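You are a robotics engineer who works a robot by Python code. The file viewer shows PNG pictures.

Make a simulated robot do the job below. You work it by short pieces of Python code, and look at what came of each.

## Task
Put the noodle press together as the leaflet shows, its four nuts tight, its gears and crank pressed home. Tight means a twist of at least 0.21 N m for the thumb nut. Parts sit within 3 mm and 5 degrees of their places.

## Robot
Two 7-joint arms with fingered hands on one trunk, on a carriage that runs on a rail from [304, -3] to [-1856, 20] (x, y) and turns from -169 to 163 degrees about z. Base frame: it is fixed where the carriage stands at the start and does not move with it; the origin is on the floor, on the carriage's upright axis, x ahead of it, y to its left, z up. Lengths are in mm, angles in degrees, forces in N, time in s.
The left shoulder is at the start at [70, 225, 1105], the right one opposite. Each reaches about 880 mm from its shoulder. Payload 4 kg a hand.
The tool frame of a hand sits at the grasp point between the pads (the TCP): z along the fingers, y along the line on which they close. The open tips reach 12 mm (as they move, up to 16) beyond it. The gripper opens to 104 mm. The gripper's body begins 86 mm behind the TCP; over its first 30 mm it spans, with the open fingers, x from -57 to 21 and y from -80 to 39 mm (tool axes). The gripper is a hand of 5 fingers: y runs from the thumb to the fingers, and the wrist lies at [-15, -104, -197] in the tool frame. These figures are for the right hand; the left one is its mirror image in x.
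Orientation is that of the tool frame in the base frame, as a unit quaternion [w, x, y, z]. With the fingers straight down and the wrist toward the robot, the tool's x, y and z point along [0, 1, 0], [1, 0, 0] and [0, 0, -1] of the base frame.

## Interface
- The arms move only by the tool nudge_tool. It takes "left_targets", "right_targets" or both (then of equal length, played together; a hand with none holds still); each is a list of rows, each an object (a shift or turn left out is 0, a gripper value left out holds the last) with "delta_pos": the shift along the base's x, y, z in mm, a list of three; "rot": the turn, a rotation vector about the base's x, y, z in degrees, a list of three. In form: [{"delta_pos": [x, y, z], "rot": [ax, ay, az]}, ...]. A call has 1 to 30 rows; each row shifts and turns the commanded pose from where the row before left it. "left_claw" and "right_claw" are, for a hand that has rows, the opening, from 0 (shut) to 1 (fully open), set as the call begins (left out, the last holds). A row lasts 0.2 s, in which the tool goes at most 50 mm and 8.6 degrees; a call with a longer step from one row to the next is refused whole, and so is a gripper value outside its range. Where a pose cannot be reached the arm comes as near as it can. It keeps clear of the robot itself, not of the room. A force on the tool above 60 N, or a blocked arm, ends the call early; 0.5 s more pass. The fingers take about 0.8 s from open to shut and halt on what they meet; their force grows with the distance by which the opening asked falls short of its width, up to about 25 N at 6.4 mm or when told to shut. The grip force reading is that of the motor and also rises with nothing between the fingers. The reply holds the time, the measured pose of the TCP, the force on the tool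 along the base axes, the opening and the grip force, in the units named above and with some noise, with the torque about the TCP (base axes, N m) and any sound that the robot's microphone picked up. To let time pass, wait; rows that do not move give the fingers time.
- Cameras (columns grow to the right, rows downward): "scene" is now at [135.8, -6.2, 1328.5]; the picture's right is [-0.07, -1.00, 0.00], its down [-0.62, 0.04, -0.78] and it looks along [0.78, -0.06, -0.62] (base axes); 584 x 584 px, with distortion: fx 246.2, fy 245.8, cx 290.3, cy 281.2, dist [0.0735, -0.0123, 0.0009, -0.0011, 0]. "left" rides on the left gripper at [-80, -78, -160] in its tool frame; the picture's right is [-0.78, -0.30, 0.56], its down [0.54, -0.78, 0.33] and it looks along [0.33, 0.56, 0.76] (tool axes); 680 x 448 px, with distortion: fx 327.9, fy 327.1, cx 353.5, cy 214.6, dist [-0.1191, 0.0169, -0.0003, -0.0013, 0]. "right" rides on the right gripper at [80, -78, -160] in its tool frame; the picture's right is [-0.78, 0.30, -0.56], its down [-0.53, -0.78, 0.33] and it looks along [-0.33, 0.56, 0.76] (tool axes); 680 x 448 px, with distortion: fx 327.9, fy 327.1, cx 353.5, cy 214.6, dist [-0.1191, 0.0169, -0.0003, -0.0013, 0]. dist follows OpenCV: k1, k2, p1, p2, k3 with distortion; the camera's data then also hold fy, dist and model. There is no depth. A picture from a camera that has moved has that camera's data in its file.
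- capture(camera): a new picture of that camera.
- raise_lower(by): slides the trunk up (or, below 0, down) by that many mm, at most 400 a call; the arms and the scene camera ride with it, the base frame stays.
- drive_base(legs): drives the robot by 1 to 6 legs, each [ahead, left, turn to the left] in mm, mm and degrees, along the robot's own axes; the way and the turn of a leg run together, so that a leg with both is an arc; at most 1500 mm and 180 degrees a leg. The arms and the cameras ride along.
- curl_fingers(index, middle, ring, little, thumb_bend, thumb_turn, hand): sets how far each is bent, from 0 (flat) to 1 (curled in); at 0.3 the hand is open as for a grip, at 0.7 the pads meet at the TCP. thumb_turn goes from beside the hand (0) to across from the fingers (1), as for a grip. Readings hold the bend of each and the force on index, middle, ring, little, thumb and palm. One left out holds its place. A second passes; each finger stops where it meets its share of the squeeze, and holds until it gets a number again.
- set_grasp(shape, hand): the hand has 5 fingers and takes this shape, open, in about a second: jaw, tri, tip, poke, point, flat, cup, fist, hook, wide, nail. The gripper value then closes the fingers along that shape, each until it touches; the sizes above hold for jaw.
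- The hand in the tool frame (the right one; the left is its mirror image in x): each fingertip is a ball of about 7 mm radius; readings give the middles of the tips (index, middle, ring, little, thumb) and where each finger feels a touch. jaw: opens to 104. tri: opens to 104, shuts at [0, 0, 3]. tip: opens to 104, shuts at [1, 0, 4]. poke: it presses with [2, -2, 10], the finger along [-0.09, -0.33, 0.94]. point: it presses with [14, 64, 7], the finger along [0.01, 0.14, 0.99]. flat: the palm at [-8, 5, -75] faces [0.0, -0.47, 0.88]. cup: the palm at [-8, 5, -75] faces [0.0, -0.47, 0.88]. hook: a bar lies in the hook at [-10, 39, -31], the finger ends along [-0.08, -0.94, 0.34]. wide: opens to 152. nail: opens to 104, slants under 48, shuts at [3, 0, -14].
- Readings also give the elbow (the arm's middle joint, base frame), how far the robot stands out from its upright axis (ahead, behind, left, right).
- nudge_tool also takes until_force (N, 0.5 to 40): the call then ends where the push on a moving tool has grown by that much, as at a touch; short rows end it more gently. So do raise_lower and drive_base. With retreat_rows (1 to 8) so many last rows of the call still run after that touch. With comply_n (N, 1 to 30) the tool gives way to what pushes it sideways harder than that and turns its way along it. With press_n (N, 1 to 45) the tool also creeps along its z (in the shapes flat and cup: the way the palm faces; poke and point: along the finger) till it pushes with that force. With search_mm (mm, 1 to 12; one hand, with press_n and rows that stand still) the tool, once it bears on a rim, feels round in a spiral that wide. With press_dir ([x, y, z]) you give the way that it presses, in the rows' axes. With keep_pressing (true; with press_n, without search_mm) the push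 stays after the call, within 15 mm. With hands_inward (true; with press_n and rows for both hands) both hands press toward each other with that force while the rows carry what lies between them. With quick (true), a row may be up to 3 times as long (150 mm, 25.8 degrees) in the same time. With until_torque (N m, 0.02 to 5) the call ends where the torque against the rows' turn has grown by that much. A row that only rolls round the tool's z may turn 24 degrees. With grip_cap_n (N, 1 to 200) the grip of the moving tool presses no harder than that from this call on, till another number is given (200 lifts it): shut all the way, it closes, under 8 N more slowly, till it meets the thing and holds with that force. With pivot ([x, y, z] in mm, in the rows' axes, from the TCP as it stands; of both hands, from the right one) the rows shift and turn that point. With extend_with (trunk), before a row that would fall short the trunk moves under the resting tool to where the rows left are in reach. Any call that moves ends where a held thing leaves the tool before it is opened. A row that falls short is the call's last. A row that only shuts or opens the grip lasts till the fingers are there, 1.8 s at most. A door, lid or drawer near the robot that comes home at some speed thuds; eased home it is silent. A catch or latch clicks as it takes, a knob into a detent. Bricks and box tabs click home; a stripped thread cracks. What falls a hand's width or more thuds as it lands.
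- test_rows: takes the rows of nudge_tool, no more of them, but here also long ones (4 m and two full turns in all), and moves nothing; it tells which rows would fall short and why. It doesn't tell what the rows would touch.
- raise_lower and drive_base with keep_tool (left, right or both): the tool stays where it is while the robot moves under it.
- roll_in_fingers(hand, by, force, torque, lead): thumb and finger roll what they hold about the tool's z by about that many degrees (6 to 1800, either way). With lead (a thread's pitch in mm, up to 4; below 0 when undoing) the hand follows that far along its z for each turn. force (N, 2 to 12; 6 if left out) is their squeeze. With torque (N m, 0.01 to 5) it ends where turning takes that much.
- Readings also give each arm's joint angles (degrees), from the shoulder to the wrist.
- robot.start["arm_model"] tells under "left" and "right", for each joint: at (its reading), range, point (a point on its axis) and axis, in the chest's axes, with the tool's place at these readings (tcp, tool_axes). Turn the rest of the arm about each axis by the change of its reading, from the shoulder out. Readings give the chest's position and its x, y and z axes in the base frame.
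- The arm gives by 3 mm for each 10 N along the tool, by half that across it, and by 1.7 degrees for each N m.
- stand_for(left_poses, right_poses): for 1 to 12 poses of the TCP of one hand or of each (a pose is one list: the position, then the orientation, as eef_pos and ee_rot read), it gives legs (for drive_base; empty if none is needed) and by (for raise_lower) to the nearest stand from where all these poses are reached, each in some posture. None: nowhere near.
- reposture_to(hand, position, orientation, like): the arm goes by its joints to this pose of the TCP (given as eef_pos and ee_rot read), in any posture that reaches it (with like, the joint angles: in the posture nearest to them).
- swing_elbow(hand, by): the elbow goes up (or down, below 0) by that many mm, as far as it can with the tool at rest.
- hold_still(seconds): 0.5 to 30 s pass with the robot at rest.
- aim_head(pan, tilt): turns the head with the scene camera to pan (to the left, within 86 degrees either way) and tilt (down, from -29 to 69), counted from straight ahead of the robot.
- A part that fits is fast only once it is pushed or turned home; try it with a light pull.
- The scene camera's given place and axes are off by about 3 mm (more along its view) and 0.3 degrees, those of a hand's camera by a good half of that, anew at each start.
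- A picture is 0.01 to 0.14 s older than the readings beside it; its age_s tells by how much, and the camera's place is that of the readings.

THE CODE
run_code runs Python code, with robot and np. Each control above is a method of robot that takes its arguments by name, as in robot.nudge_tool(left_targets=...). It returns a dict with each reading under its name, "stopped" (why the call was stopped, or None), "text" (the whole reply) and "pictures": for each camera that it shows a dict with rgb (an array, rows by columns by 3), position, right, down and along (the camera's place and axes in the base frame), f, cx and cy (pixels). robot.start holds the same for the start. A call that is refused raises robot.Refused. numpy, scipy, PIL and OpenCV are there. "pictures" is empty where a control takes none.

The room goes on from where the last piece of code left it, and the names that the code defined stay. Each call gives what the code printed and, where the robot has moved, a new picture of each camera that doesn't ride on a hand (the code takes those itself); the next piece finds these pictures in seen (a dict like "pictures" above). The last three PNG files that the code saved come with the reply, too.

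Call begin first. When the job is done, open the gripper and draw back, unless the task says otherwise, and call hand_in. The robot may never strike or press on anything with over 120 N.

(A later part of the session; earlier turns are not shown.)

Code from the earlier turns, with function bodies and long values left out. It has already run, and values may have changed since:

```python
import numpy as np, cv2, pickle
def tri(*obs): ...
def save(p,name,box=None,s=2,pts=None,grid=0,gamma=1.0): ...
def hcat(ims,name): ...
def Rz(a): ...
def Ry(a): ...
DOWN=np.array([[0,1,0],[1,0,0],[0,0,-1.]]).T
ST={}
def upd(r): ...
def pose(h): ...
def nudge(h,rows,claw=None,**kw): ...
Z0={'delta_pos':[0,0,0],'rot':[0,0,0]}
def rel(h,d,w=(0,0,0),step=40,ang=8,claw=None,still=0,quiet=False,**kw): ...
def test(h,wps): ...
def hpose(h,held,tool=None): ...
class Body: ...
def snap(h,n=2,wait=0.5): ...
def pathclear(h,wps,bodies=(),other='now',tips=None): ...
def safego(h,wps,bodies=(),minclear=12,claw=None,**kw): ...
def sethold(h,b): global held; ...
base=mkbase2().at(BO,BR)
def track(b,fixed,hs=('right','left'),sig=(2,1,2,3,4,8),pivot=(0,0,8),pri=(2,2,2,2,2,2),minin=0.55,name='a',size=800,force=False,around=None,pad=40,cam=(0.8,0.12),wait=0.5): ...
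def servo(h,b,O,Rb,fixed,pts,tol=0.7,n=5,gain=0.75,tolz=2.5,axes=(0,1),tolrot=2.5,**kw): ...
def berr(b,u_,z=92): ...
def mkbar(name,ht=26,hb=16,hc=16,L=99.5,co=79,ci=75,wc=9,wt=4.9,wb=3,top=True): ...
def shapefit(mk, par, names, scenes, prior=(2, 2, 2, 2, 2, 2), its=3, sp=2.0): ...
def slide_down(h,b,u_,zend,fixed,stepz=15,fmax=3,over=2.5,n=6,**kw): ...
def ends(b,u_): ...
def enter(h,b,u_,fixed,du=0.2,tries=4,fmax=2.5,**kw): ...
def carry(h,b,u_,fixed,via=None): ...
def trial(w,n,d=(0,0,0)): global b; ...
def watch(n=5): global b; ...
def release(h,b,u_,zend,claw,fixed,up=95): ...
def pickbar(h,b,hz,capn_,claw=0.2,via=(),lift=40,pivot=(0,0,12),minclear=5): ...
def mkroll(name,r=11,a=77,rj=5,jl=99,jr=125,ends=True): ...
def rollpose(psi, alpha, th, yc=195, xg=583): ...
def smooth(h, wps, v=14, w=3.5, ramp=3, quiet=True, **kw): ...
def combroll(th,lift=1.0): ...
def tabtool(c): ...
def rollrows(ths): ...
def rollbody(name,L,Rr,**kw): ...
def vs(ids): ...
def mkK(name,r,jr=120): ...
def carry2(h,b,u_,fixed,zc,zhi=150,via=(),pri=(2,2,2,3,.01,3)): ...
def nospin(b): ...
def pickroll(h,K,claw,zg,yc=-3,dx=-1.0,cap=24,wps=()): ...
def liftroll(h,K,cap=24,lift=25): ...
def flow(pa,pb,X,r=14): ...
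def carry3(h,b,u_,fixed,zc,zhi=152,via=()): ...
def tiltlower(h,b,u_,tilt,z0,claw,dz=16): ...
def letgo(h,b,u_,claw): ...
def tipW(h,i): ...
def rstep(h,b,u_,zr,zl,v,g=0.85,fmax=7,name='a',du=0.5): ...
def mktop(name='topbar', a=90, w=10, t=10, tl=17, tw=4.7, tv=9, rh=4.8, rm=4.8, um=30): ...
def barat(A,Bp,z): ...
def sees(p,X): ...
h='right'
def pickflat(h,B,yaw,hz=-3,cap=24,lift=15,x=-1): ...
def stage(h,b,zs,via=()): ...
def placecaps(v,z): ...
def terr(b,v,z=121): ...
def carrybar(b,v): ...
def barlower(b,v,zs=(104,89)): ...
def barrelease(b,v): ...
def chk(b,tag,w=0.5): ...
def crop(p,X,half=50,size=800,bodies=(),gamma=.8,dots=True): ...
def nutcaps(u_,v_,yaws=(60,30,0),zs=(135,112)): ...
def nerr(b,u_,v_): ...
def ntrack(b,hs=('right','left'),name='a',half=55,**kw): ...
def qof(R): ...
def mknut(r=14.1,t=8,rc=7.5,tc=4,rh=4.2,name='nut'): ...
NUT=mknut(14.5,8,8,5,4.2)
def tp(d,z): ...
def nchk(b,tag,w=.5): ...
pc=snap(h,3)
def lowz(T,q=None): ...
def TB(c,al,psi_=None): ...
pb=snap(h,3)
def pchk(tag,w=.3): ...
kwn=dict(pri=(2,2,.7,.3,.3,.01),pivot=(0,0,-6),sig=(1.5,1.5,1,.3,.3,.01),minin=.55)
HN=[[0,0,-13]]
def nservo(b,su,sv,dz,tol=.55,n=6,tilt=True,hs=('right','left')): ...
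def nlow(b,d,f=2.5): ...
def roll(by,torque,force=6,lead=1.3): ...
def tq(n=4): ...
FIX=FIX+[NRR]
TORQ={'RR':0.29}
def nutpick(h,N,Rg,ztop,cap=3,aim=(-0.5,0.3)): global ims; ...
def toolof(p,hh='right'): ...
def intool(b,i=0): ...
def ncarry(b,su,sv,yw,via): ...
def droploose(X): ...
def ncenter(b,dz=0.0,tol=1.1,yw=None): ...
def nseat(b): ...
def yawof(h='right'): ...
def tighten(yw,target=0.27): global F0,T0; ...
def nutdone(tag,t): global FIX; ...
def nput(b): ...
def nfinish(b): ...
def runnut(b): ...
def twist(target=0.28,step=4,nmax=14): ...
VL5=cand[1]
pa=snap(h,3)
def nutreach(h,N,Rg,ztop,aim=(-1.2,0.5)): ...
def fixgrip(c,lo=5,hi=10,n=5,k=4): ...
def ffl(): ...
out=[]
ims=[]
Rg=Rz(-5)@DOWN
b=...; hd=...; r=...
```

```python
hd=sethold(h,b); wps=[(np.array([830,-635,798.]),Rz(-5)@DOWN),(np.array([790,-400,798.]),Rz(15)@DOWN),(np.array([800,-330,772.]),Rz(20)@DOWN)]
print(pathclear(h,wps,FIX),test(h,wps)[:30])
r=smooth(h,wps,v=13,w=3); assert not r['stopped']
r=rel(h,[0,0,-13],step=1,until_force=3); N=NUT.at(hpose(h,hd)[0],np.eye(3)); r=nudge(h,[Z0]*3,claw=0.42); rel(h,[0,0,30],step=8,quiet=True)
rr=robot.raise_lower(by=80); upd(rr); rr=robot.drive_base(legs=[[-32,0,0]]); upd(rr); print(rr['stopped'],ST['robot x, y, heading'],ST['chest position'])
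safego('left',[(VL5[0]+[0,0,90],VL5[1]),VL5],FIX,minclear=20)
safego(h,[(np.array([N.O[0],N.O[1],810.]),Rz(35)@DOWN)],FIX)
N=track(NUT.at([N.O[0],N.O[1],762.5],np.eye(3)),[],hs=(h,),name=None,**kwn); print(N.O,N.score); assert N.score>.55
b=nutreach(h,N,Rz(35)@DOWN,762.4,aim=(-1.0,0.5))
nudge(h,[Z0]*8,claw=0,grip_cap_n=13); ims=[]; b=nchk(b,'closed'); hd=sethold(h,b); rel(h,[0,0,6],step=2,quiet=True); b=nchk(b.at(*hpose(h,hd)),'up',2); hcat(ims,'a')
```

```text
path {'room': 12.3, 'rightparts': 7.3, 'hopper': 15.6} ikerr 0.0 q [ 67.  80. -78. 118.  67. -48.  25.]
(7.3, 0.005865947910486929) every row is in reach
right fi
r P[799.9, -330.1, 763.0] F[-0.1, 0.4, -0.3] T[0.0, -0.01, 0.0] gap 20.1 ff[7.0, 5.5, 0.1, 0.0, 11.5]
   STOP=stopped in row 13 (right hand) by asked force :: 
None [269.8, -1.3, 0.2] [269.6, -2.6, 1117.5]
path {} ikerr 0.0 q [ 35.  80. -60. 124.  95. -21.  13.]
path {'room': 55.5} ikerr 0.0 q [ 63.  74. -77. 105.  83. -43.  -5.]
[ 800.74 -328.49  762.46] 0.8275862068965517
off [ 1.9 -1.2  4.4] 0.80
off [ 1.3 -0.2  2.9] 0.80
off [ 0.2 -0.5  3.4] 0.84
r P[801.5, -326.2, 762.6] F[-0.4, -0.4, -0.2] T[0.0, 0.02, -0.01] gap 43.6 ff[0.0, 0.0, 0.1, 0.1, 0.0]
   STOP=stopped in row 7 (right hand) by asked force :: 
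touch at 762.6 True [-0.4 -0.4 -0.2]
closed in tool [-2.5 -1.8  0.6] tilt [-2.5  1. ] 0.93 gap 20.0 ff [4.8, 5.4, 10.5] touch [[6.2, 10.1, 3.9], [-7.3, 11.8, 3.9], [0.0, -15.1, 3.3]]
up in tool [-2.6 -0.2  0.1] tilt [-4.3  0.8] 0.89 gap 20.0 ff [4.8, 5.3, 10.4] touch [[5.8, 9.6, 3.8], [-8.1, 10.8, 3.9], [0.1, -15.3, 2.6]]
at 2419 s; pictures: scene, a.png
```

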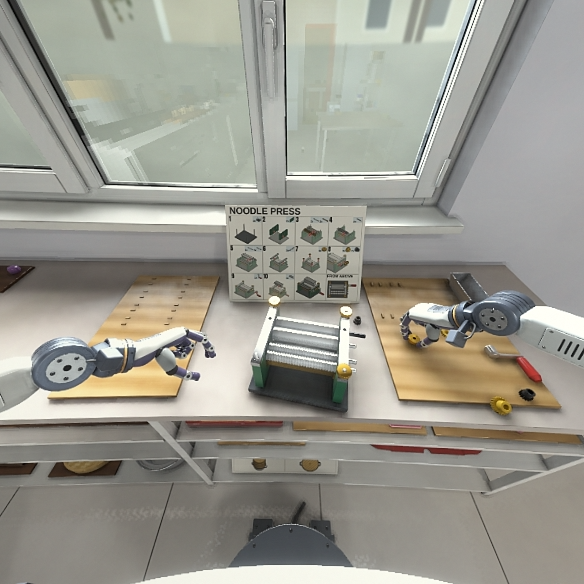

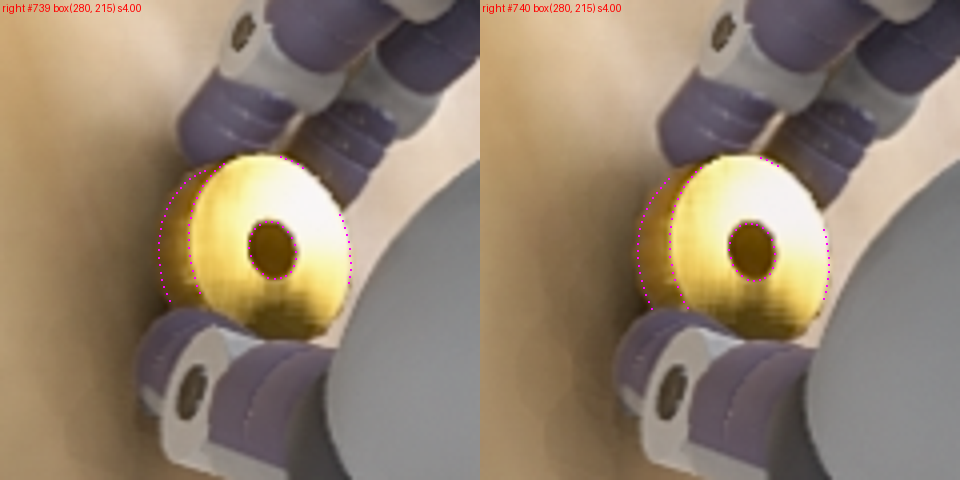

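```python
su,sv=-78,89.8
b=ncarry(b,su,sv,55,[([800,-220,903],42),([745,-20,903],52)])
assert b.score>.6
b=nput(b)
```

```text
path {'room': 36.2, 'nutRR': 14.2, 'base': 12.0, 'topbarR': 27.2, 'plate': 37.7, 'roller2': 45.9, 'roller': 45.8, 'cutter2': 50.3, 'topbar': 24.8, 'cutter': 49.4} ikerr 0.0 q [ 76.  22. -80. 121.  56. -73.  44.]
r P[682.5, 72.5, 900.6] F[0.6, -0.6, -0.7] T[-0.01, -0.01, 0.02] gap 20.2 ff[4.6, 7.5, 0.0, 0.1, 11.3]
nut bottom - stud top [ 1.  -1.   9.9] tilt [4.1 0.4] inl 0.87 in tool [-3.2 -0.5 -1.8] F [ 0.   0.1 -0.9]
nut bottom - stud top [-1.1 -0.4  3.9] tilt [1.2 0.1] inl 0.88 in tool [-3.6 -0.3 -2.2] F [-0.2  0.3  0.5]
nut bottom - stud top [-1.  -0.3  2.5] tilt [1.  0.2] inl 0.85 in tool [-4.  -1.5 -2.6] F [ 0.9 -0.3 -0.6]
nut bottom - stud top [-0.9 -0.5  2.7] tilt [ 0.7 -0. ] inl 0.87 in tool [-4.  -1.6 -2.7] F [ 0.3  0.2 -0.5]
nut bottom - stud top [-0.1 -0.2  2.7] tilt [ 0.8 -0.4] inl 0.92 in tool [-4.   0.1 -2.4] F [ 0.2  0.7 -0.2]
True
r P[682.2, 74.5, 890.6] F[0.8, 0.0, 1.4] T[-0.02, 0.0, -0.01] gap 17.7 ff[4.5, 8.0, 0.0, 0.1, 11.5]
   STOP=stopped in row 9 (right hand) by asked force :: 
mean F [-0.29, 0.05, 0.92]
nut bottom - stud top [2.3 0.  0.8] tilt [-0.6  2.1] inl 0.79 in tool [-4.2 -0.7 -2.6] F [0.8 0.7 0.7]
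[[5.9, 9.3, 4.8], [-9.1, 13.2, 3.1], [-1.1, -13.7, 2.2]] None
r P[682.0, 75.0, 890.5] F[1.2, 1.0, 0.4] T[-0.03, -0.01, 0.0] gap 17.7 ff[4.6, 8.1, 0.1, 0.0, 11.5]
   STOP=stopped in row 5 (right hand) by asked force :: 
mean F [0.17, 0.04, 1.02]
nut bottom - stud top [2.2 0.6 0.5] tilt [1.4 1.4] inl 0.89 in tool [-4.8 -0.4 -2.5] F [ 0.  -0.1  0.9]
[[5.7, 8.6, 3.7], [-7.8, 12.9, 2.7], [-1.5, -14.1, 2.4]] None
at 2440 s; pictures: scene, a.png
```

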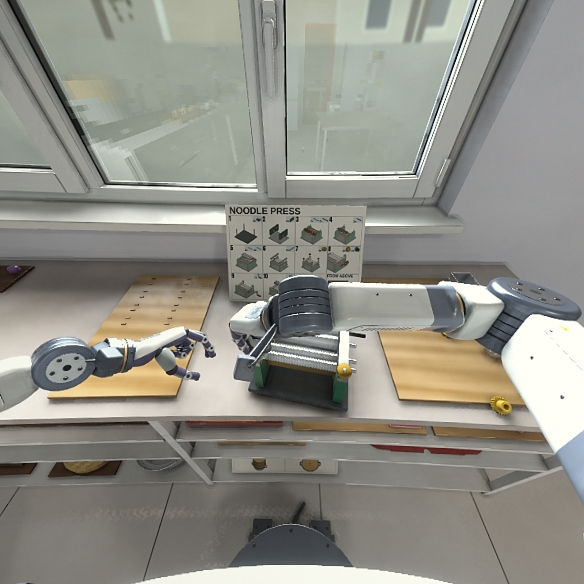

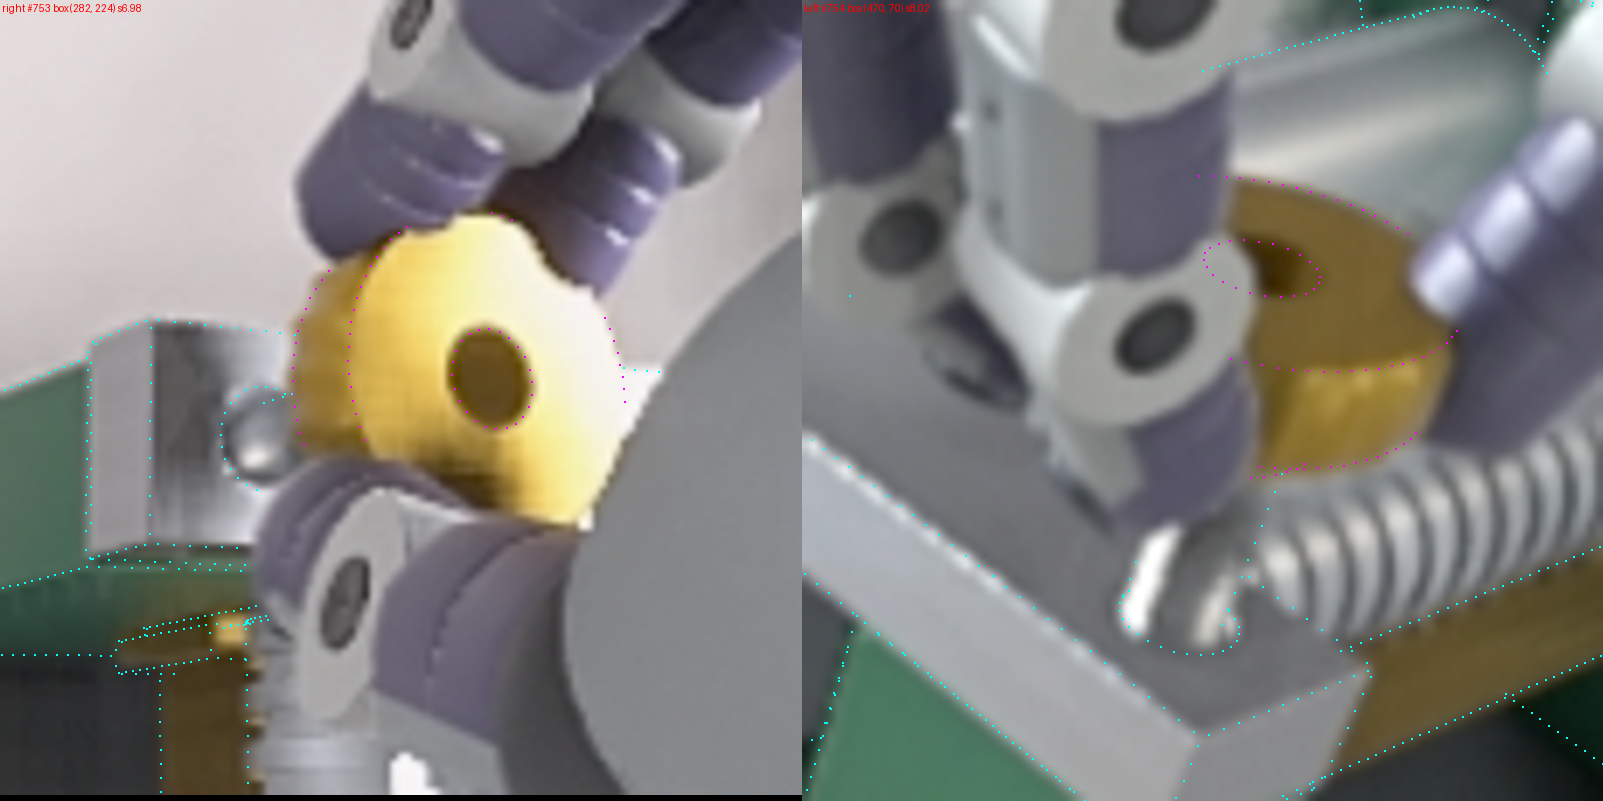

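```python
hd=sethold(h,b); rel(h,base.R@[-1.9,-0.4,0.5],step=.6,quiet=True); b=ntrack(b.at(*hpose(h,hd))); e=nerr(b,su,sv); print(ST[h+'_mean force'])
for k in range(4):
    if abs(e[0]+.2)<.55 and abs(e[1])<.55:
        b,r=nlow(b,3,3.0); e=base.L(b.W(HN))[0]-[su,sv,121]
        if e[2]<-1.5: break
    else:
        hd=sethold(h,b); rel(h,base.R@[-(e[0]+.2)*.6,-e[1]*.6,0],step=.6,quiet=True); b=ntrack(b.at(*hpose(h,hd))); e=nerr(b,su,sv)
```

```text
nut bottom - stud top [1.4 0.4 0.4] tilt [1.1 1.5] inl 0.89 in tool [-4.9 -0.1 -2.2] F [-0.1  0.9 -0.3]
[0.12, -0.23, 0.4]
nut bottom - stud top [-1.2  0.2  1.1] tilt [1. 1.] inl 0.79 in tool [-4.4 -0.  -1.4] F [-0.1 -0.1  0. ]
nut bottom - stud top [-0.9  0.4 -0.2] tilt [0.7 1. ] inl 0.82 in tool [-4.9 -0.6 -1.9] F [-0.2  0.4 -0.5]
nut bottom - stud top [-0.5 -0.8 -0.4] tilt [2.8 0.2] inl 0.84 in tool [-3.5 -0.  -2.2] F [ 0.7 -0.3  0.7]
nut bottom - stud top [-0.7 -0.3 -0.1] tilt [ 3.7 -0.5] inl 0.85 in tool [-4.3  0.4 -1.5] F [-0.6  0.7 -0.9]
at 2446 s; pictures: scene, a.png
```

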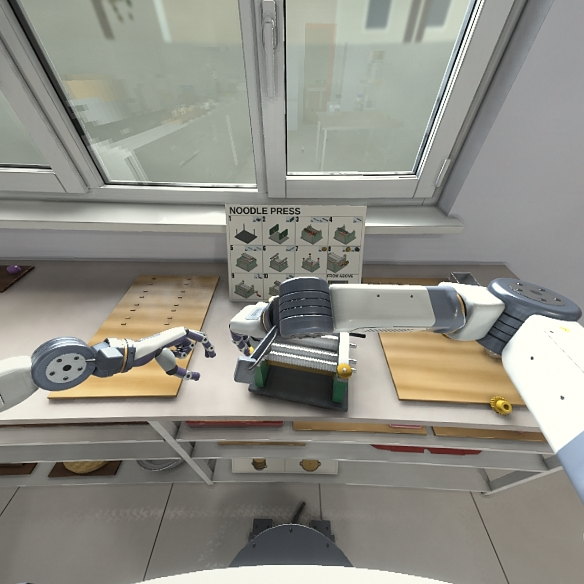

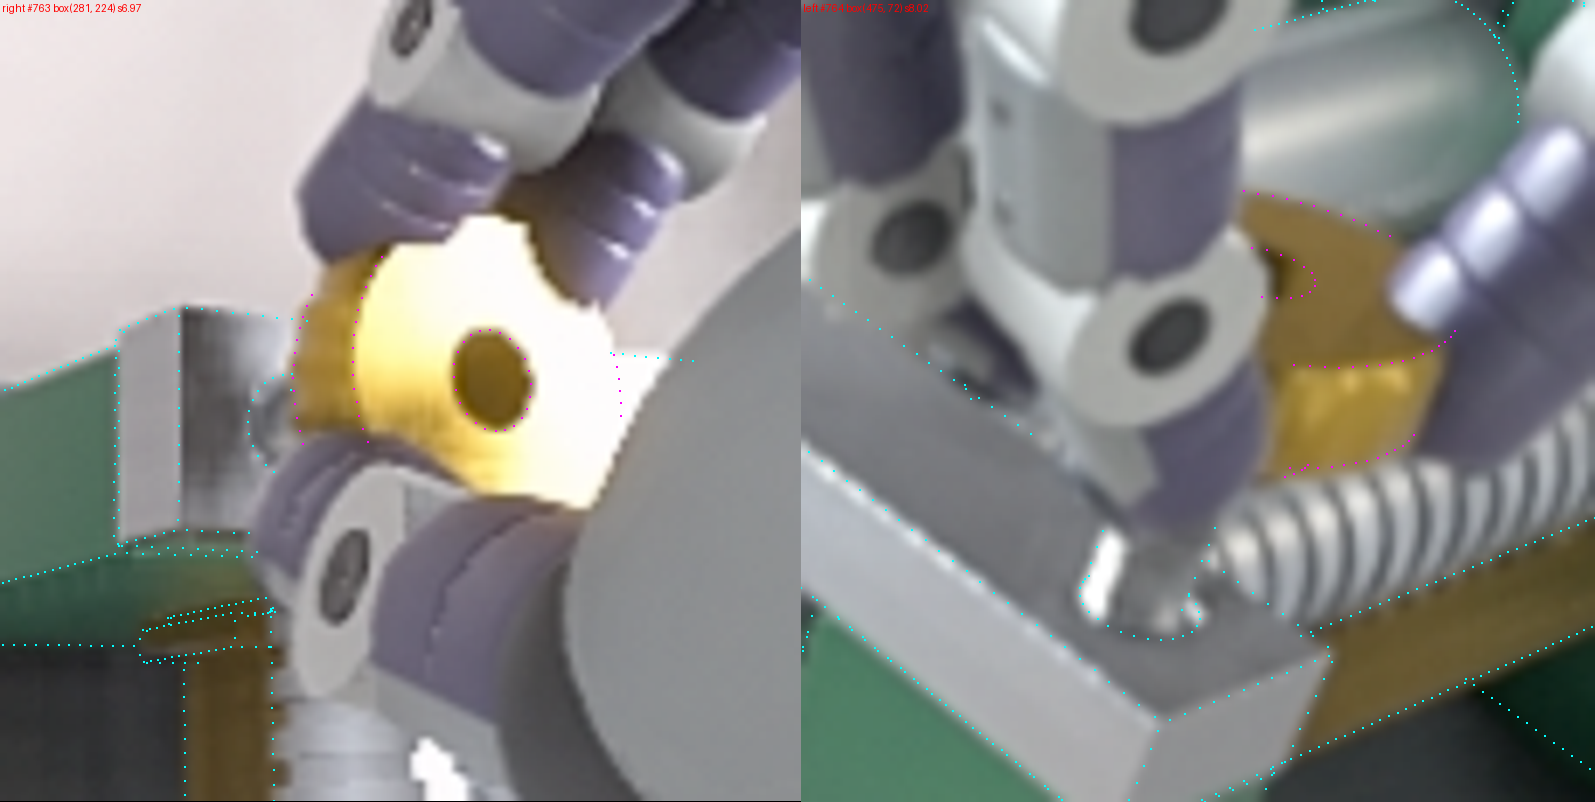

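```python
print(ffl(),[ST[h+'_fingertips'][i] for i in (0,1,4)])
hd=sethold(h,b); r=rel(h,base.R@[0.3,0.2,-6],step=1.2,until_force=5); b=ntrack(b.at(*hpose(h,hd)),wait=0); e=nerr(b,su,sv); print(ffl())
```

```text
4.5/6.3/10.7 g16.2 m12.9 [[7.8, 10.3, 2.8], [-9.1, 15.1, 2.3], [-0.3, -16.0, 1.6]]
r P[680.3, 75.0, 885.8] F[-3.4, 1.1, 0.0] T[0.01, 0.04, -0.03] gap 15.7 ff[4.5, 6.6, 0.1, 0.1, 11.9]
nut bottom - stud top [-0.5  0.5 -5. ] tilt [ 5.9 -1.4] inl 0.88 in tool [-4.9 -0.8 -1.5] F [-3.4  1.1  0. ]
4.5/6.6/11.9 g15.7 m13.4
at 2448 s; pictures: scene, a.png
```

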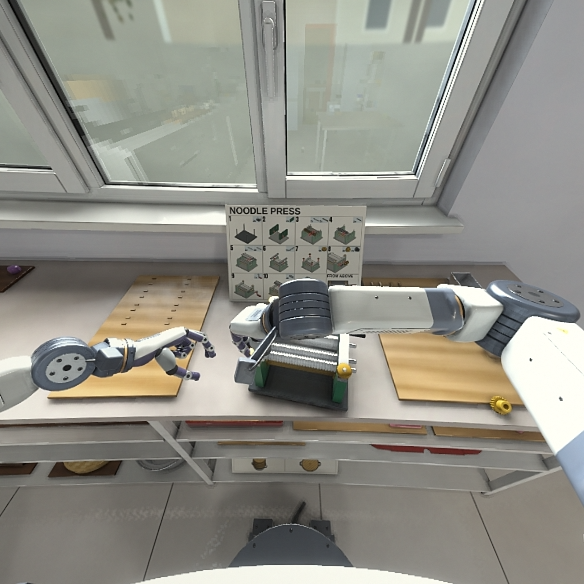

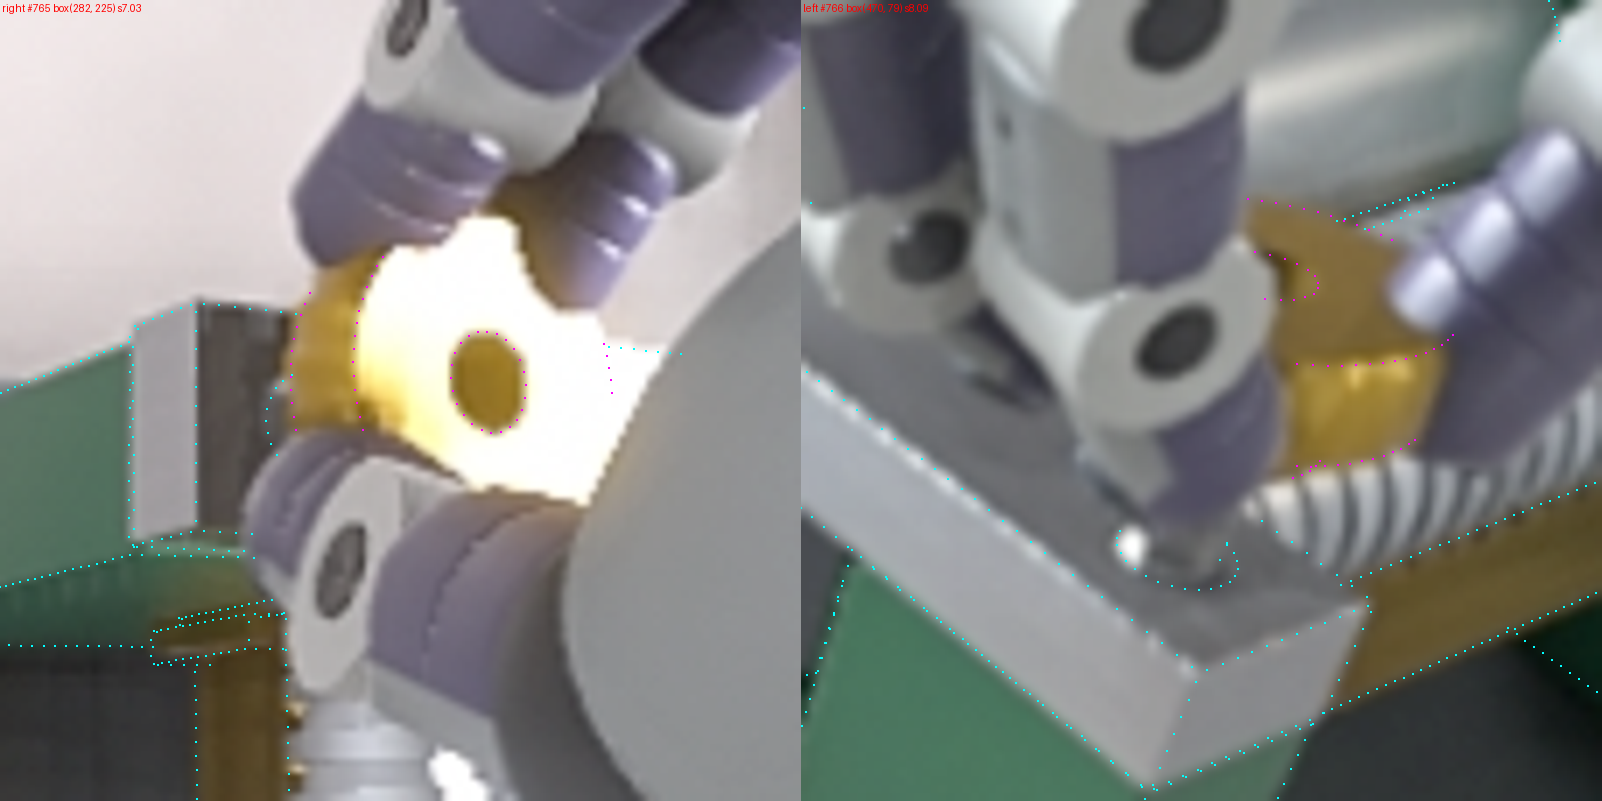

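```python
hd=sethold(h,b); r=rel(h,[-1.2,0.4,-3],step=1.2,until_force=5); b=b.at(*hpose(h,hd))
r=nudge(h,[Z0]*4,claw=0.42); b=NUT.at(base.W([su,sv,125]),np.eye(3)); b,z=nseat(b); print(ST.get('heard'))
```

```text
r P[680.8, 75.3, 882.4] F[-1.7, 0.8, 0.4] T[-0.01, 0.04, 0.0] gap 15.7 ff[4.2, 7.6, 0.0, 0.0, 11.0]
coarse [ 1.   0.4 -2.2  0.6 -2.1  0. ]
inliers 0.81, after search 0.76
nut bottom - stud top [ -0.6   0.6 -10.6] tilt [ 1.7 -1.1] inl 0.81 in tool [-3.2 -1.8  0.7] F [ 0.1 -0.5  0.3]
None
at 2451 s; pictures: scene, a.png
```

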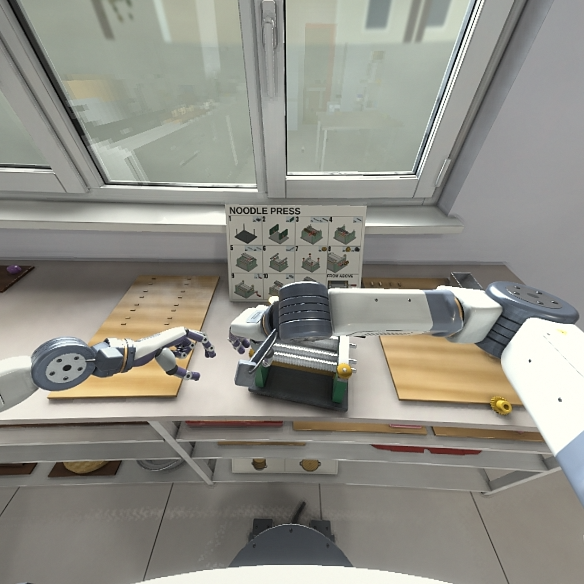

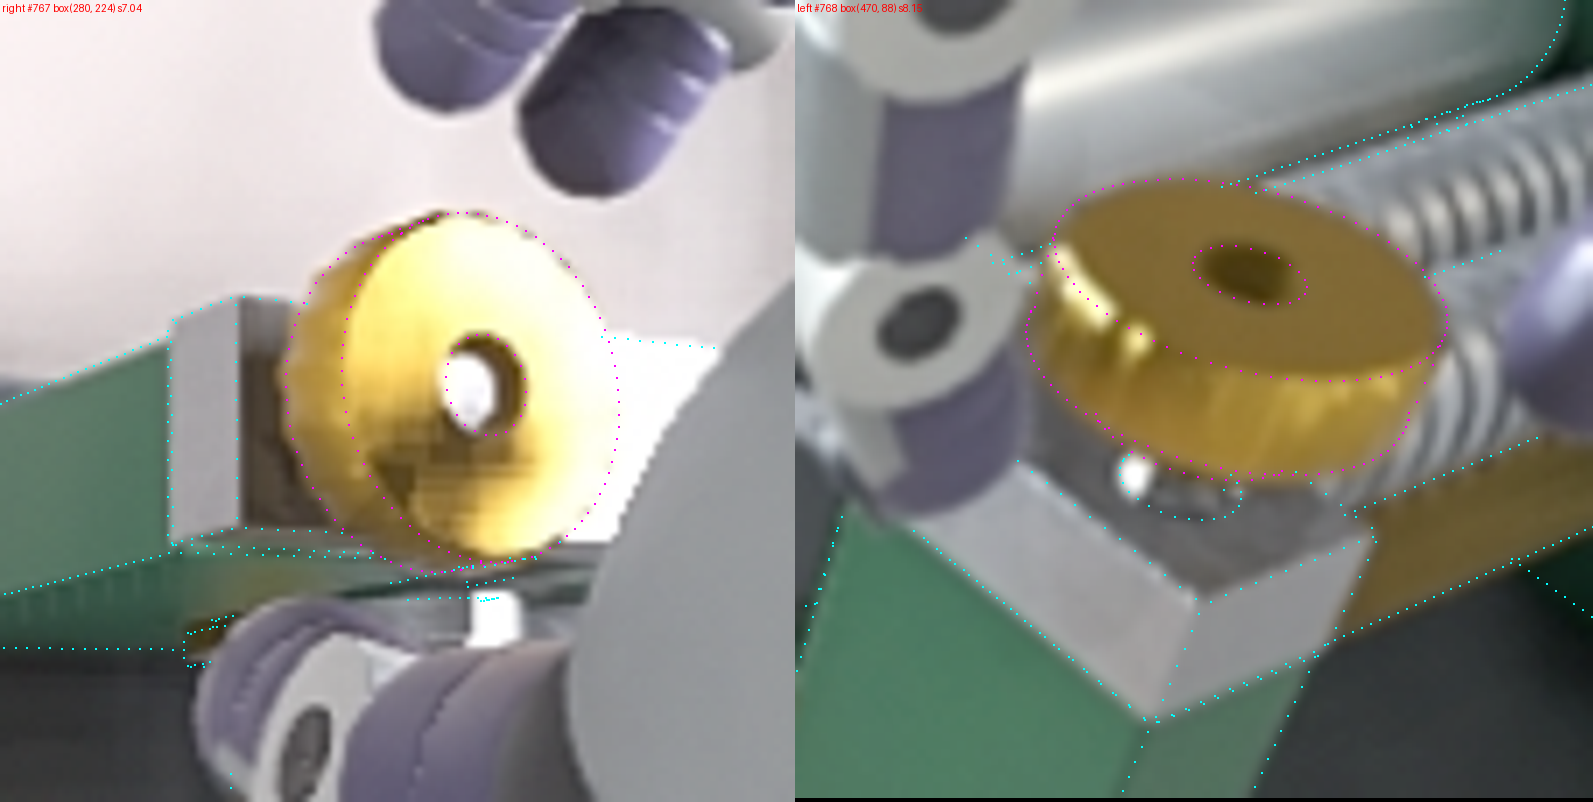

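```python
b,z=runnut(b); print(yawof(),ST.get('heard')); assert z<-15.5 and abs(yawof()-55)<15
nudge(h,[Z0]*2,claw=0.42); rel(h,[0,0,16],step=4,quiet=True,until_force=4)
t=tighten(100,0.28)
```

```text
coarse [-0.1 -0.3 -0.6 -0.4  0.6  0. ]
inliers 0.81, after search 0.80
nut bottom - stud top [ -0.7   0.7 -10.6] tilt [ 2.4 -1.2] inl 0.81 in tool [-3.2 -1.7  0.7] F [ 0.2 -0.4 -0.4]
centre err (tool) [-2.1 -1.3 11.3] 0.59
centre err (tool) [ 0.1 -0.1  2.1] 0.75
centre err (tool) [-1.   0.4  1.7] 0.74
centre err (tool) [-1.3 -0.7  0.1] 0.65
fingers rolled: 484.0|strokes: 13 | P [681.6  72.4 878.6] F [ 0.5 -0.1 -0.5] T [-0.02 -0.02  0.  ]
coarse [ 0.4 -0.3 -1.4 -2.8  1.5  0. ]
inliers 0.82, after search 0.81
nut bottom - stud top [ -0.4   0.2 -13.3] tilt [ 2.3 -0.1] inl 0.82 in tool [-1.7  0.3 -0.6] F [-0.4  1.2  0.3]
centre err (tool) [-0.  -0.1  0.4] 0.67
fingers rolled: 482.0|strokes: 12 | P [681.7  72.6 877.4] F [ 0.7 -0.3  0.1] T [-0.01  0.01  0.01]
coarse [ 0.5  0.7 -0.6  3.7 -2.2  0. ]
inliers 0.78, after search 0.73
nut bottom - stud top [ -0.7   0.4 -15.5] tilt [ 1.8 -0.1] inl 0.78 in tool [-1.3 -0.   0.4] F [-0.1 -1.  -0.1]
centre err (tool) [ 1.  -1.1 -0.2] 0.77
fingers rolled: 203.0|strokes: 5|stopped: the twist at the wrist rose to the torque asked for | P [681.9  72.2 877.3] F [ 0.2  0.1 -0.5] T [0.   0.02 0.01]
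coarse [ 0.4  0.3 -0.6  1.7  1.2 -0. ]
inliers 0.80, after search 0.88
nut bottom - stud top [ -0.6   0.3 -16.3] tilt [ 2.9 -0.5] inl 0.88 in tool [-1.3  0.1  1. ] F [ 0.2 -0.1  0.2]
54.83453323697223 None
centre err (tool) [ 1.1 -1.9 10.8] 0.70
centre err (tool) [0.7 1.  1.7] 0.68
centre err (tool) [-0.4  0.9  0.2] 0.64
zero [-0.01 -0.01 -0.01] [-0.05 -0.15 -0.2 ]
r P[681.4, 70.8, 876.7] F[-1.5, 0.6, -0.4] T[0.07, -0.02, -0.01] gap 20.4 ff[8.2, 10.5, 0.1, 0.0, 17.1]
[[6.2, 12.0, 3.7], [-8.4, 13.2, 3.6], None, None, [-0.3, -12.4, 1.7]]
 4 deg Tz 0.020 F [-3.  -0.4  0.3] ff [8.2, 10.7, 18.1] None
 8 deg Tz 0.080 F [-0.8 -0.9  0.5] ff [7.7, 9.5, 16.1] None
12 deg Tz 0.195 F [-3.4  1.2  0.5] ff [7.7, 10.1, 15.3] None
16 deg Tz 0.253 F [-3.8  1.9  0.1] ff [7.4, 11.4, 15.6] None
20 deg Tz 0.188 F [-3.4  1.6  0.4] ff [8.0, 12.1, 16.3] None
24 deg Tz 0.265 F [-4.2 -0.6  0.1] ff [8.3, 11.4, 17.8] None
28 deg Tz 0.260 F [-2.4  2.6  0.1] ff [8.1, 12.6, 15.9] None
32 deg Tz 0.293 F [-2.3  2.6 -1.8] ff [6.7, 12.5, 15.9] None
held torque [ 0.03 -0.    0.29] [-2.51  2.65 -1.77]
at 2578 s; pictures: scene, a.png
```

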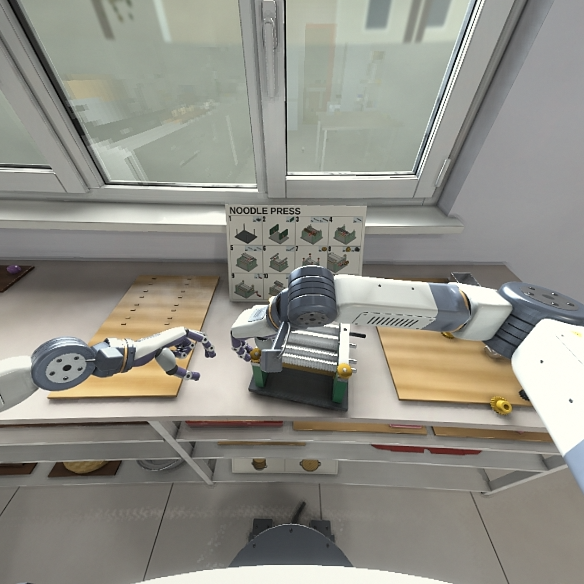

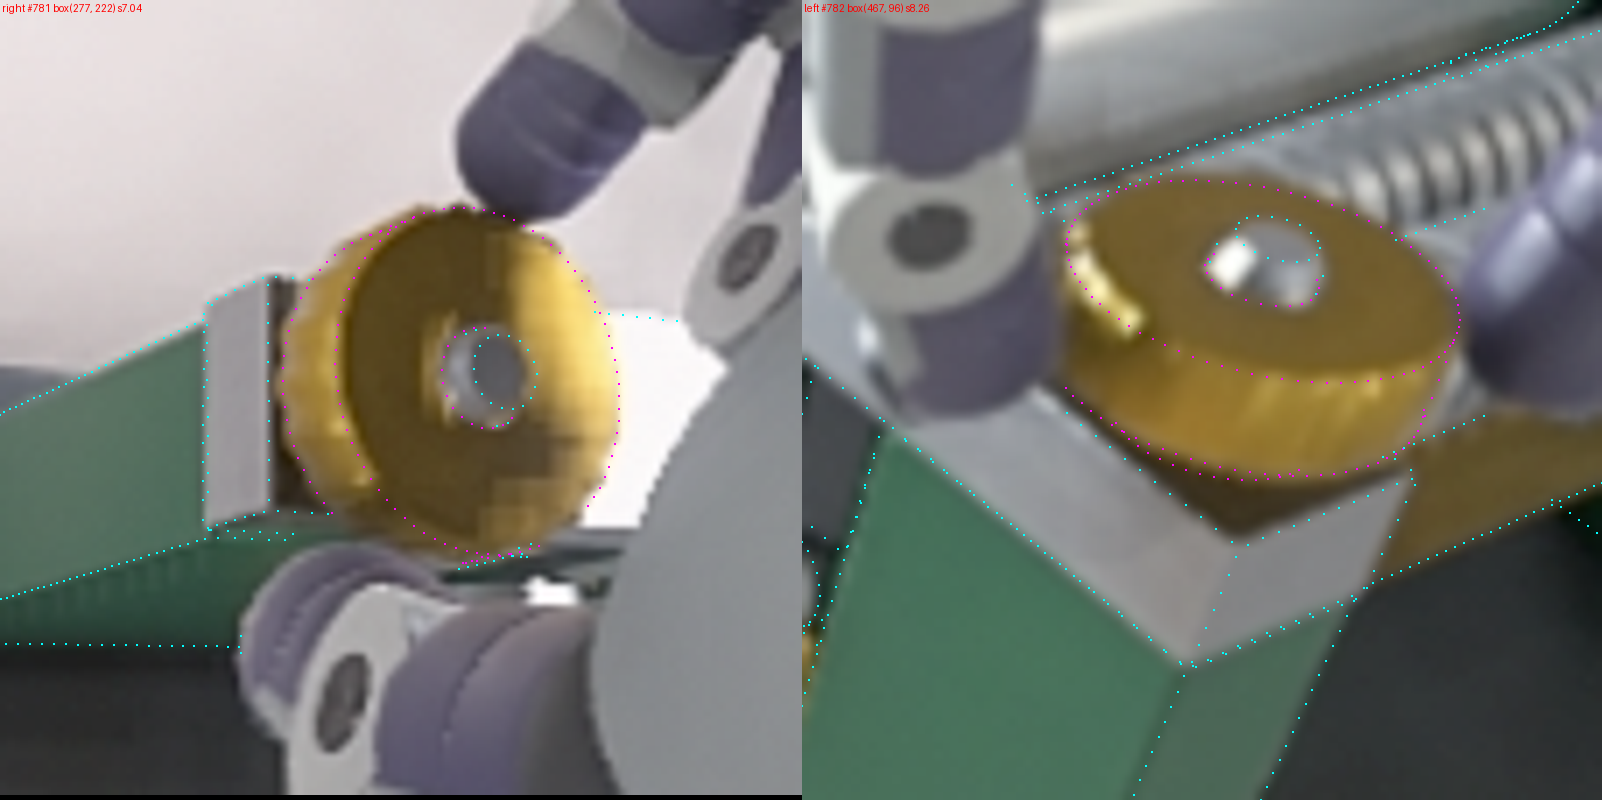

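```python
nutdone('FL',t); print(TORQ)
safego(h,[(np.array([760,-50,935.]),Rz(55)@DOWN),(np.array([850,-260,860.]),Rz(20)@DOWN)],FIX)
g1=np.array([876.9,-197.9,759]); pa=snap(h,3)
safego(h,[(np.array([880,-215,815.]),Rz(0)@DOWN)],FIX); pb=snap(h,3)
safego(h,[(np.array([885,-215,815.]),Rz(60)@DOWN)],FIX); pc=snap(h,3)
hcat([crop(p,g1-[0,0,5],30,600,gamma=.5) for p in (pa,pb,pc)],'a'); save(pa,'b',s=2.6); save(pb,'c',s=2.6)
```

```text
None
{'RR': 0.29, 'FR': np.float64(0.28375), 'RL': np.float64(0.27874999999999994), 'FL': np.float64(0.28875000000000006)}
path {'base': 17.1, 'plate': 33.3, 'topbar': 38.5, 'nutFL': 25.9, 'topbarR': 21.8, 'nutRR': 9.9, 'roller2': 51.6} ikerr 0.0 q [ 69.  61. -74. 106.  63. -57.  28.]
Traceback (most recent call last):
  File "code335", line 2, in <module>
    safego(h,[(np.array([760,-50,935.]),Rz(55)@DOWN),(np.array([850,-260,860.]),Rz(20)@DOWN)],FIX)
    ~~~~~~^^^^^^^^^^^^^^^^^^^^^^^^^^^^^^^^^^^^^^^^^^^^^^^^^^^^^^^^^^^^^^^^^^^^^^^^^^^^^^^^^^^^^^^^
AssertionError: path not clear
at 2582 s; pictures: scene
```

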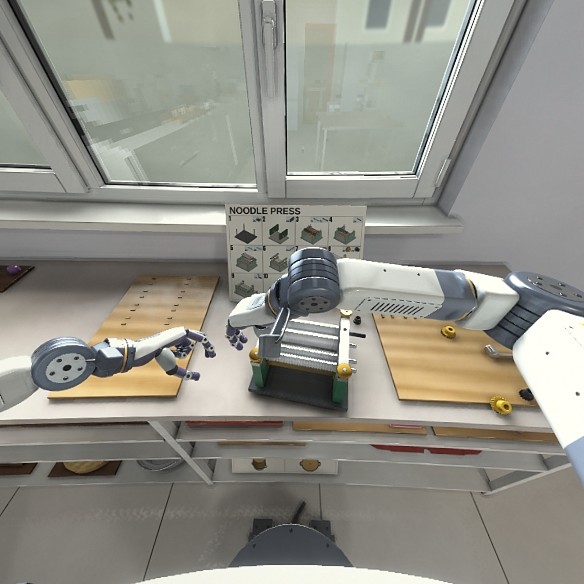

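```python
safego(h,[(np.array([760,-50,935.]),Rz(55)@DOWN),(np.array([860,-200,930.]),Rz(20)@DOWN)],FIX); pz=snap(h,3)
safego(h,[(np.array([850,-260,860.]),Rz(20)@DOWN)],FIX)
g1=np.array([876.9,-197.9,759]); pa=snap(h,3)
safego(h,[(np.array([880,-220,815.]),Rz(0)@DOWN)],FIX); pb=snap(h,3)
safego(h,[(np.array([885,-220,815.]),Rz(60)@DOWN)],FIX); pc=snap(h,3)
hcat([crop(p,g1-[0,0,5],30,600,gamma=.5) for p in (pa,pb,pc)],'a'); save(pz,'b',s=2.6)
```

```text
path {'base': 26.2, 'plate': 51.3, 'topbar': 38.5, 'nutFL': 25.9, 'topbarR': 57.2, 'nutRR': 43.9} ikerr 0.0 q [ 77.  53. -72. 106.  65. -69.  34.]
path {} ikerr 0.0 q [ 69.  61. -74. 106.  63. -57.  29.]
path {'leaflet': 32.1, 'rightparts': 42.5} ikerr 0.0 q [ 66.  49. -76. 102.  43. -67.  58.]
path {'leaflet': 31.6, 'rightparts': 41.8} ikerr 0.0 q [ 66.  48. -71.  82.  95. -57. -35.]
at 2591 s; pictures: scene, a.png, b.png
```

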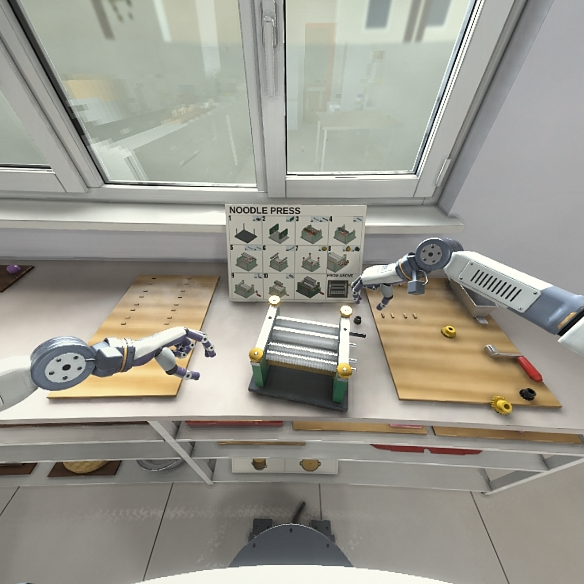

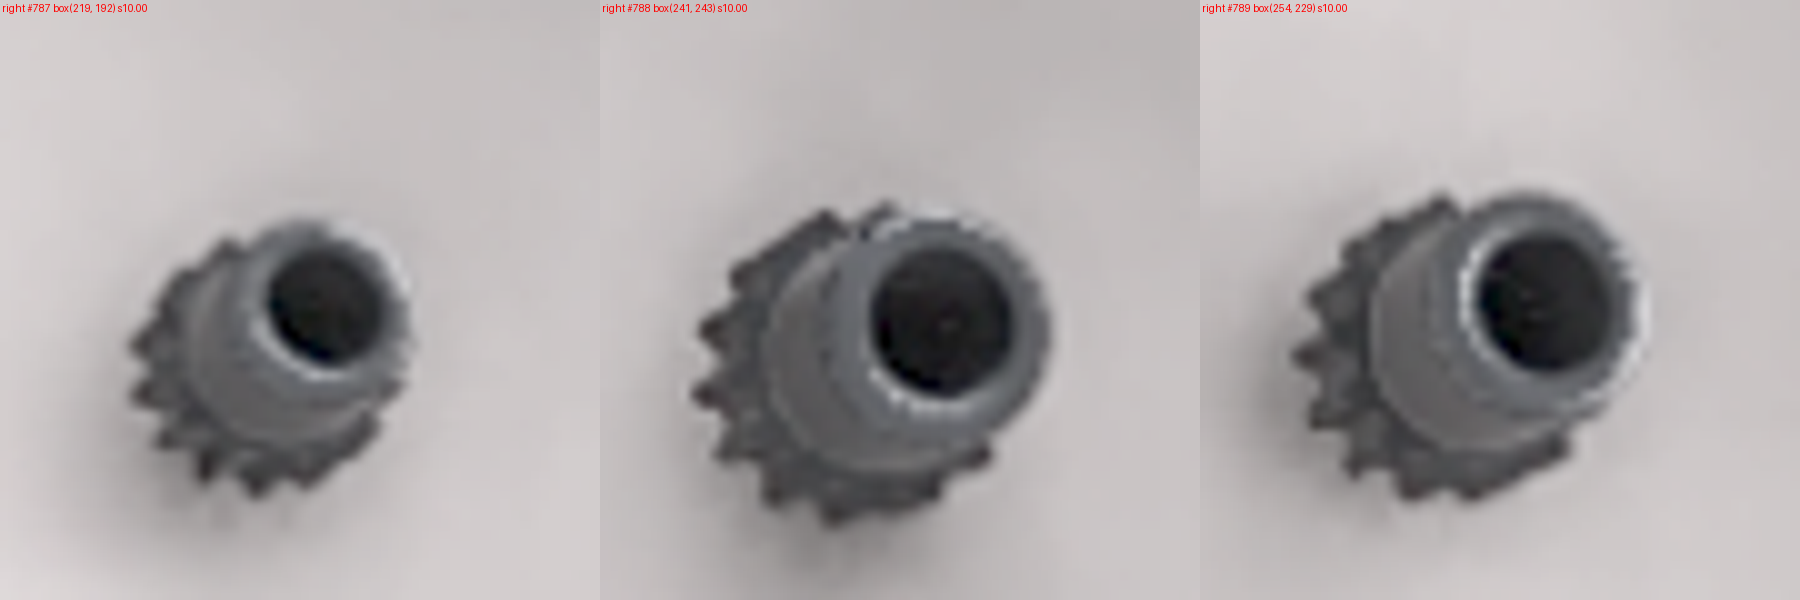

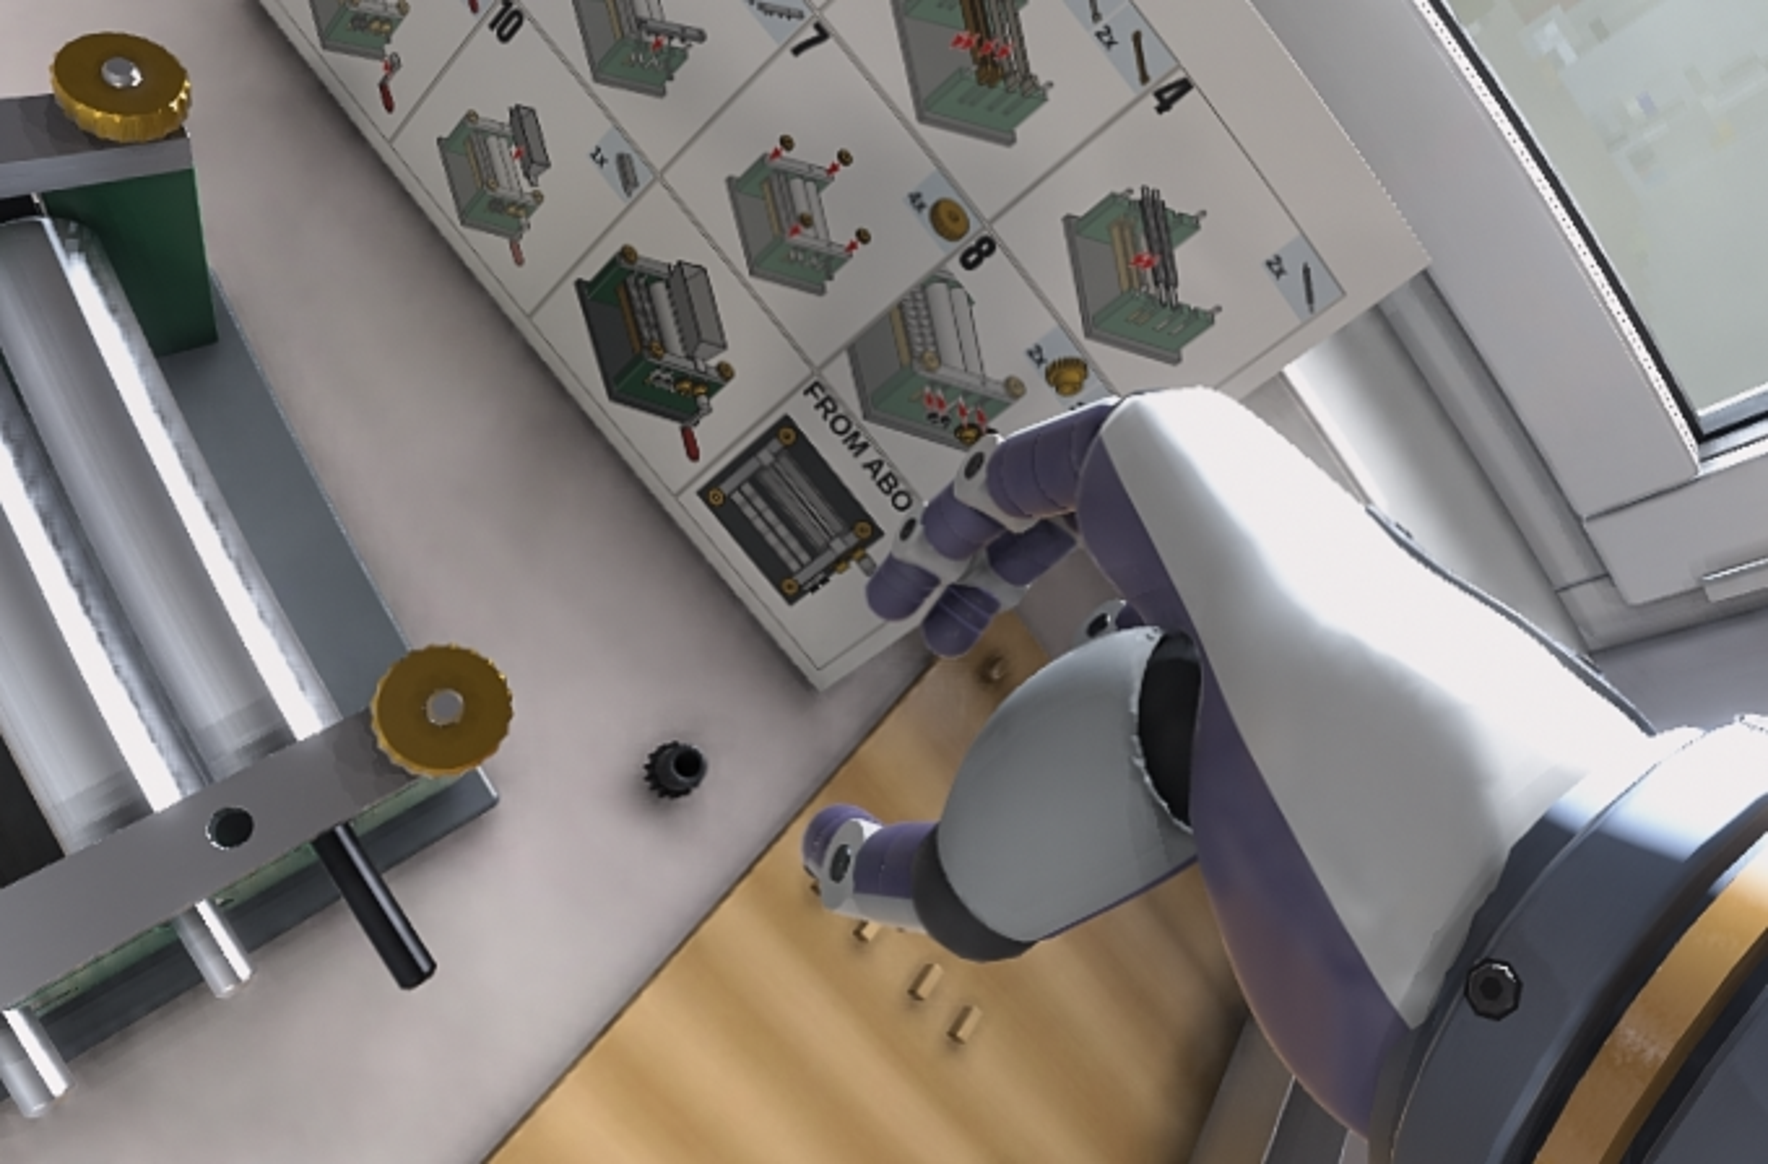

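```python
obs=[(pa,(219+326/10,192+303/10)),(pb,(241+342/10,243+318/10)),(pc,(254+342/10,229+300/10))]
print(tri(*obs))
def mkgear(rh=8.5,H=20,tt=8,rt=12.2,rb=5.3,name='gear'):
    B=Body(name); B.cyl(2,[0,0,0],rh,tt,H); B.circ(2,[0,0,H],rb); B.cyl(2,[0,0,0],rt,0,tt); B.dims=dict(rh=rh,H=H,tt=tt,rt=rt,rb=rb); return B
Xg=tri(*obs)[0]; GB=mkgear(); g=GB.at([Xg[0],Xg[1],Xg[2]-20],np.eye(3))
G1=np.array([831.4,-436.5,771]); safego(h,[(np.array([850,-300,850.]),Rz(50)@DOWN),(G1+[5,-10,55],Rz(50)@DOWN)],FIX); pd=snap(h,3)
safego(h,[(G1+[0,-15,55],Rz(-10)@DOWN)],FIX); pe=snap(h,3)
safego(h,[(G1+[0,-5,30],Rz(-10)@DOWN@Ry(-25))],FIX); pf=snap(h,3)
hcat([crop(p,g1-[0,0,5],30,600,[g],gamma=.5) for p in (pa,pb,pc)],'a'); hcat([crop(p,G1-[0,0,8],40,600) for p in (pd,pe,pf)],'b')
```

```text
(array([ 875.43, -199.09,  761.29]), array([0.98, 0.46, 1.52]))
path {'leaflet': 52.2, 'rightparts': 35.5, 'hopper': 58.9} ikerr 0.0 q [ 63.  70. -68.  76. 112. -59. -55.]
path {'rightparts': 35.5, 'hopper': 45.3} ikerr 0.0 q [ 63.  77. -74. 100.  57. -51.  44.]
path {'rightparts': 10.7, 'hopper': 47.1, 'room': 43.4} ikerr 0.0 q [ 66.  66. -82. 104.  32. -73.  51.]
Traceback (most recent call last):
  File "code337", line 8, in <module>
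    safego(h,[(G1+[0,-5,30],Rz(-10)@DOWN@Ry(-25))],FIX); pf=snap(h,3)
    ~~~~~~^^^^^^^^^^^^^^^^^^^^^^^^^^^^^^^^^^^^^^^^^^^^^
AssertionError: path not clear
at 2596 s; pictures: scene
```

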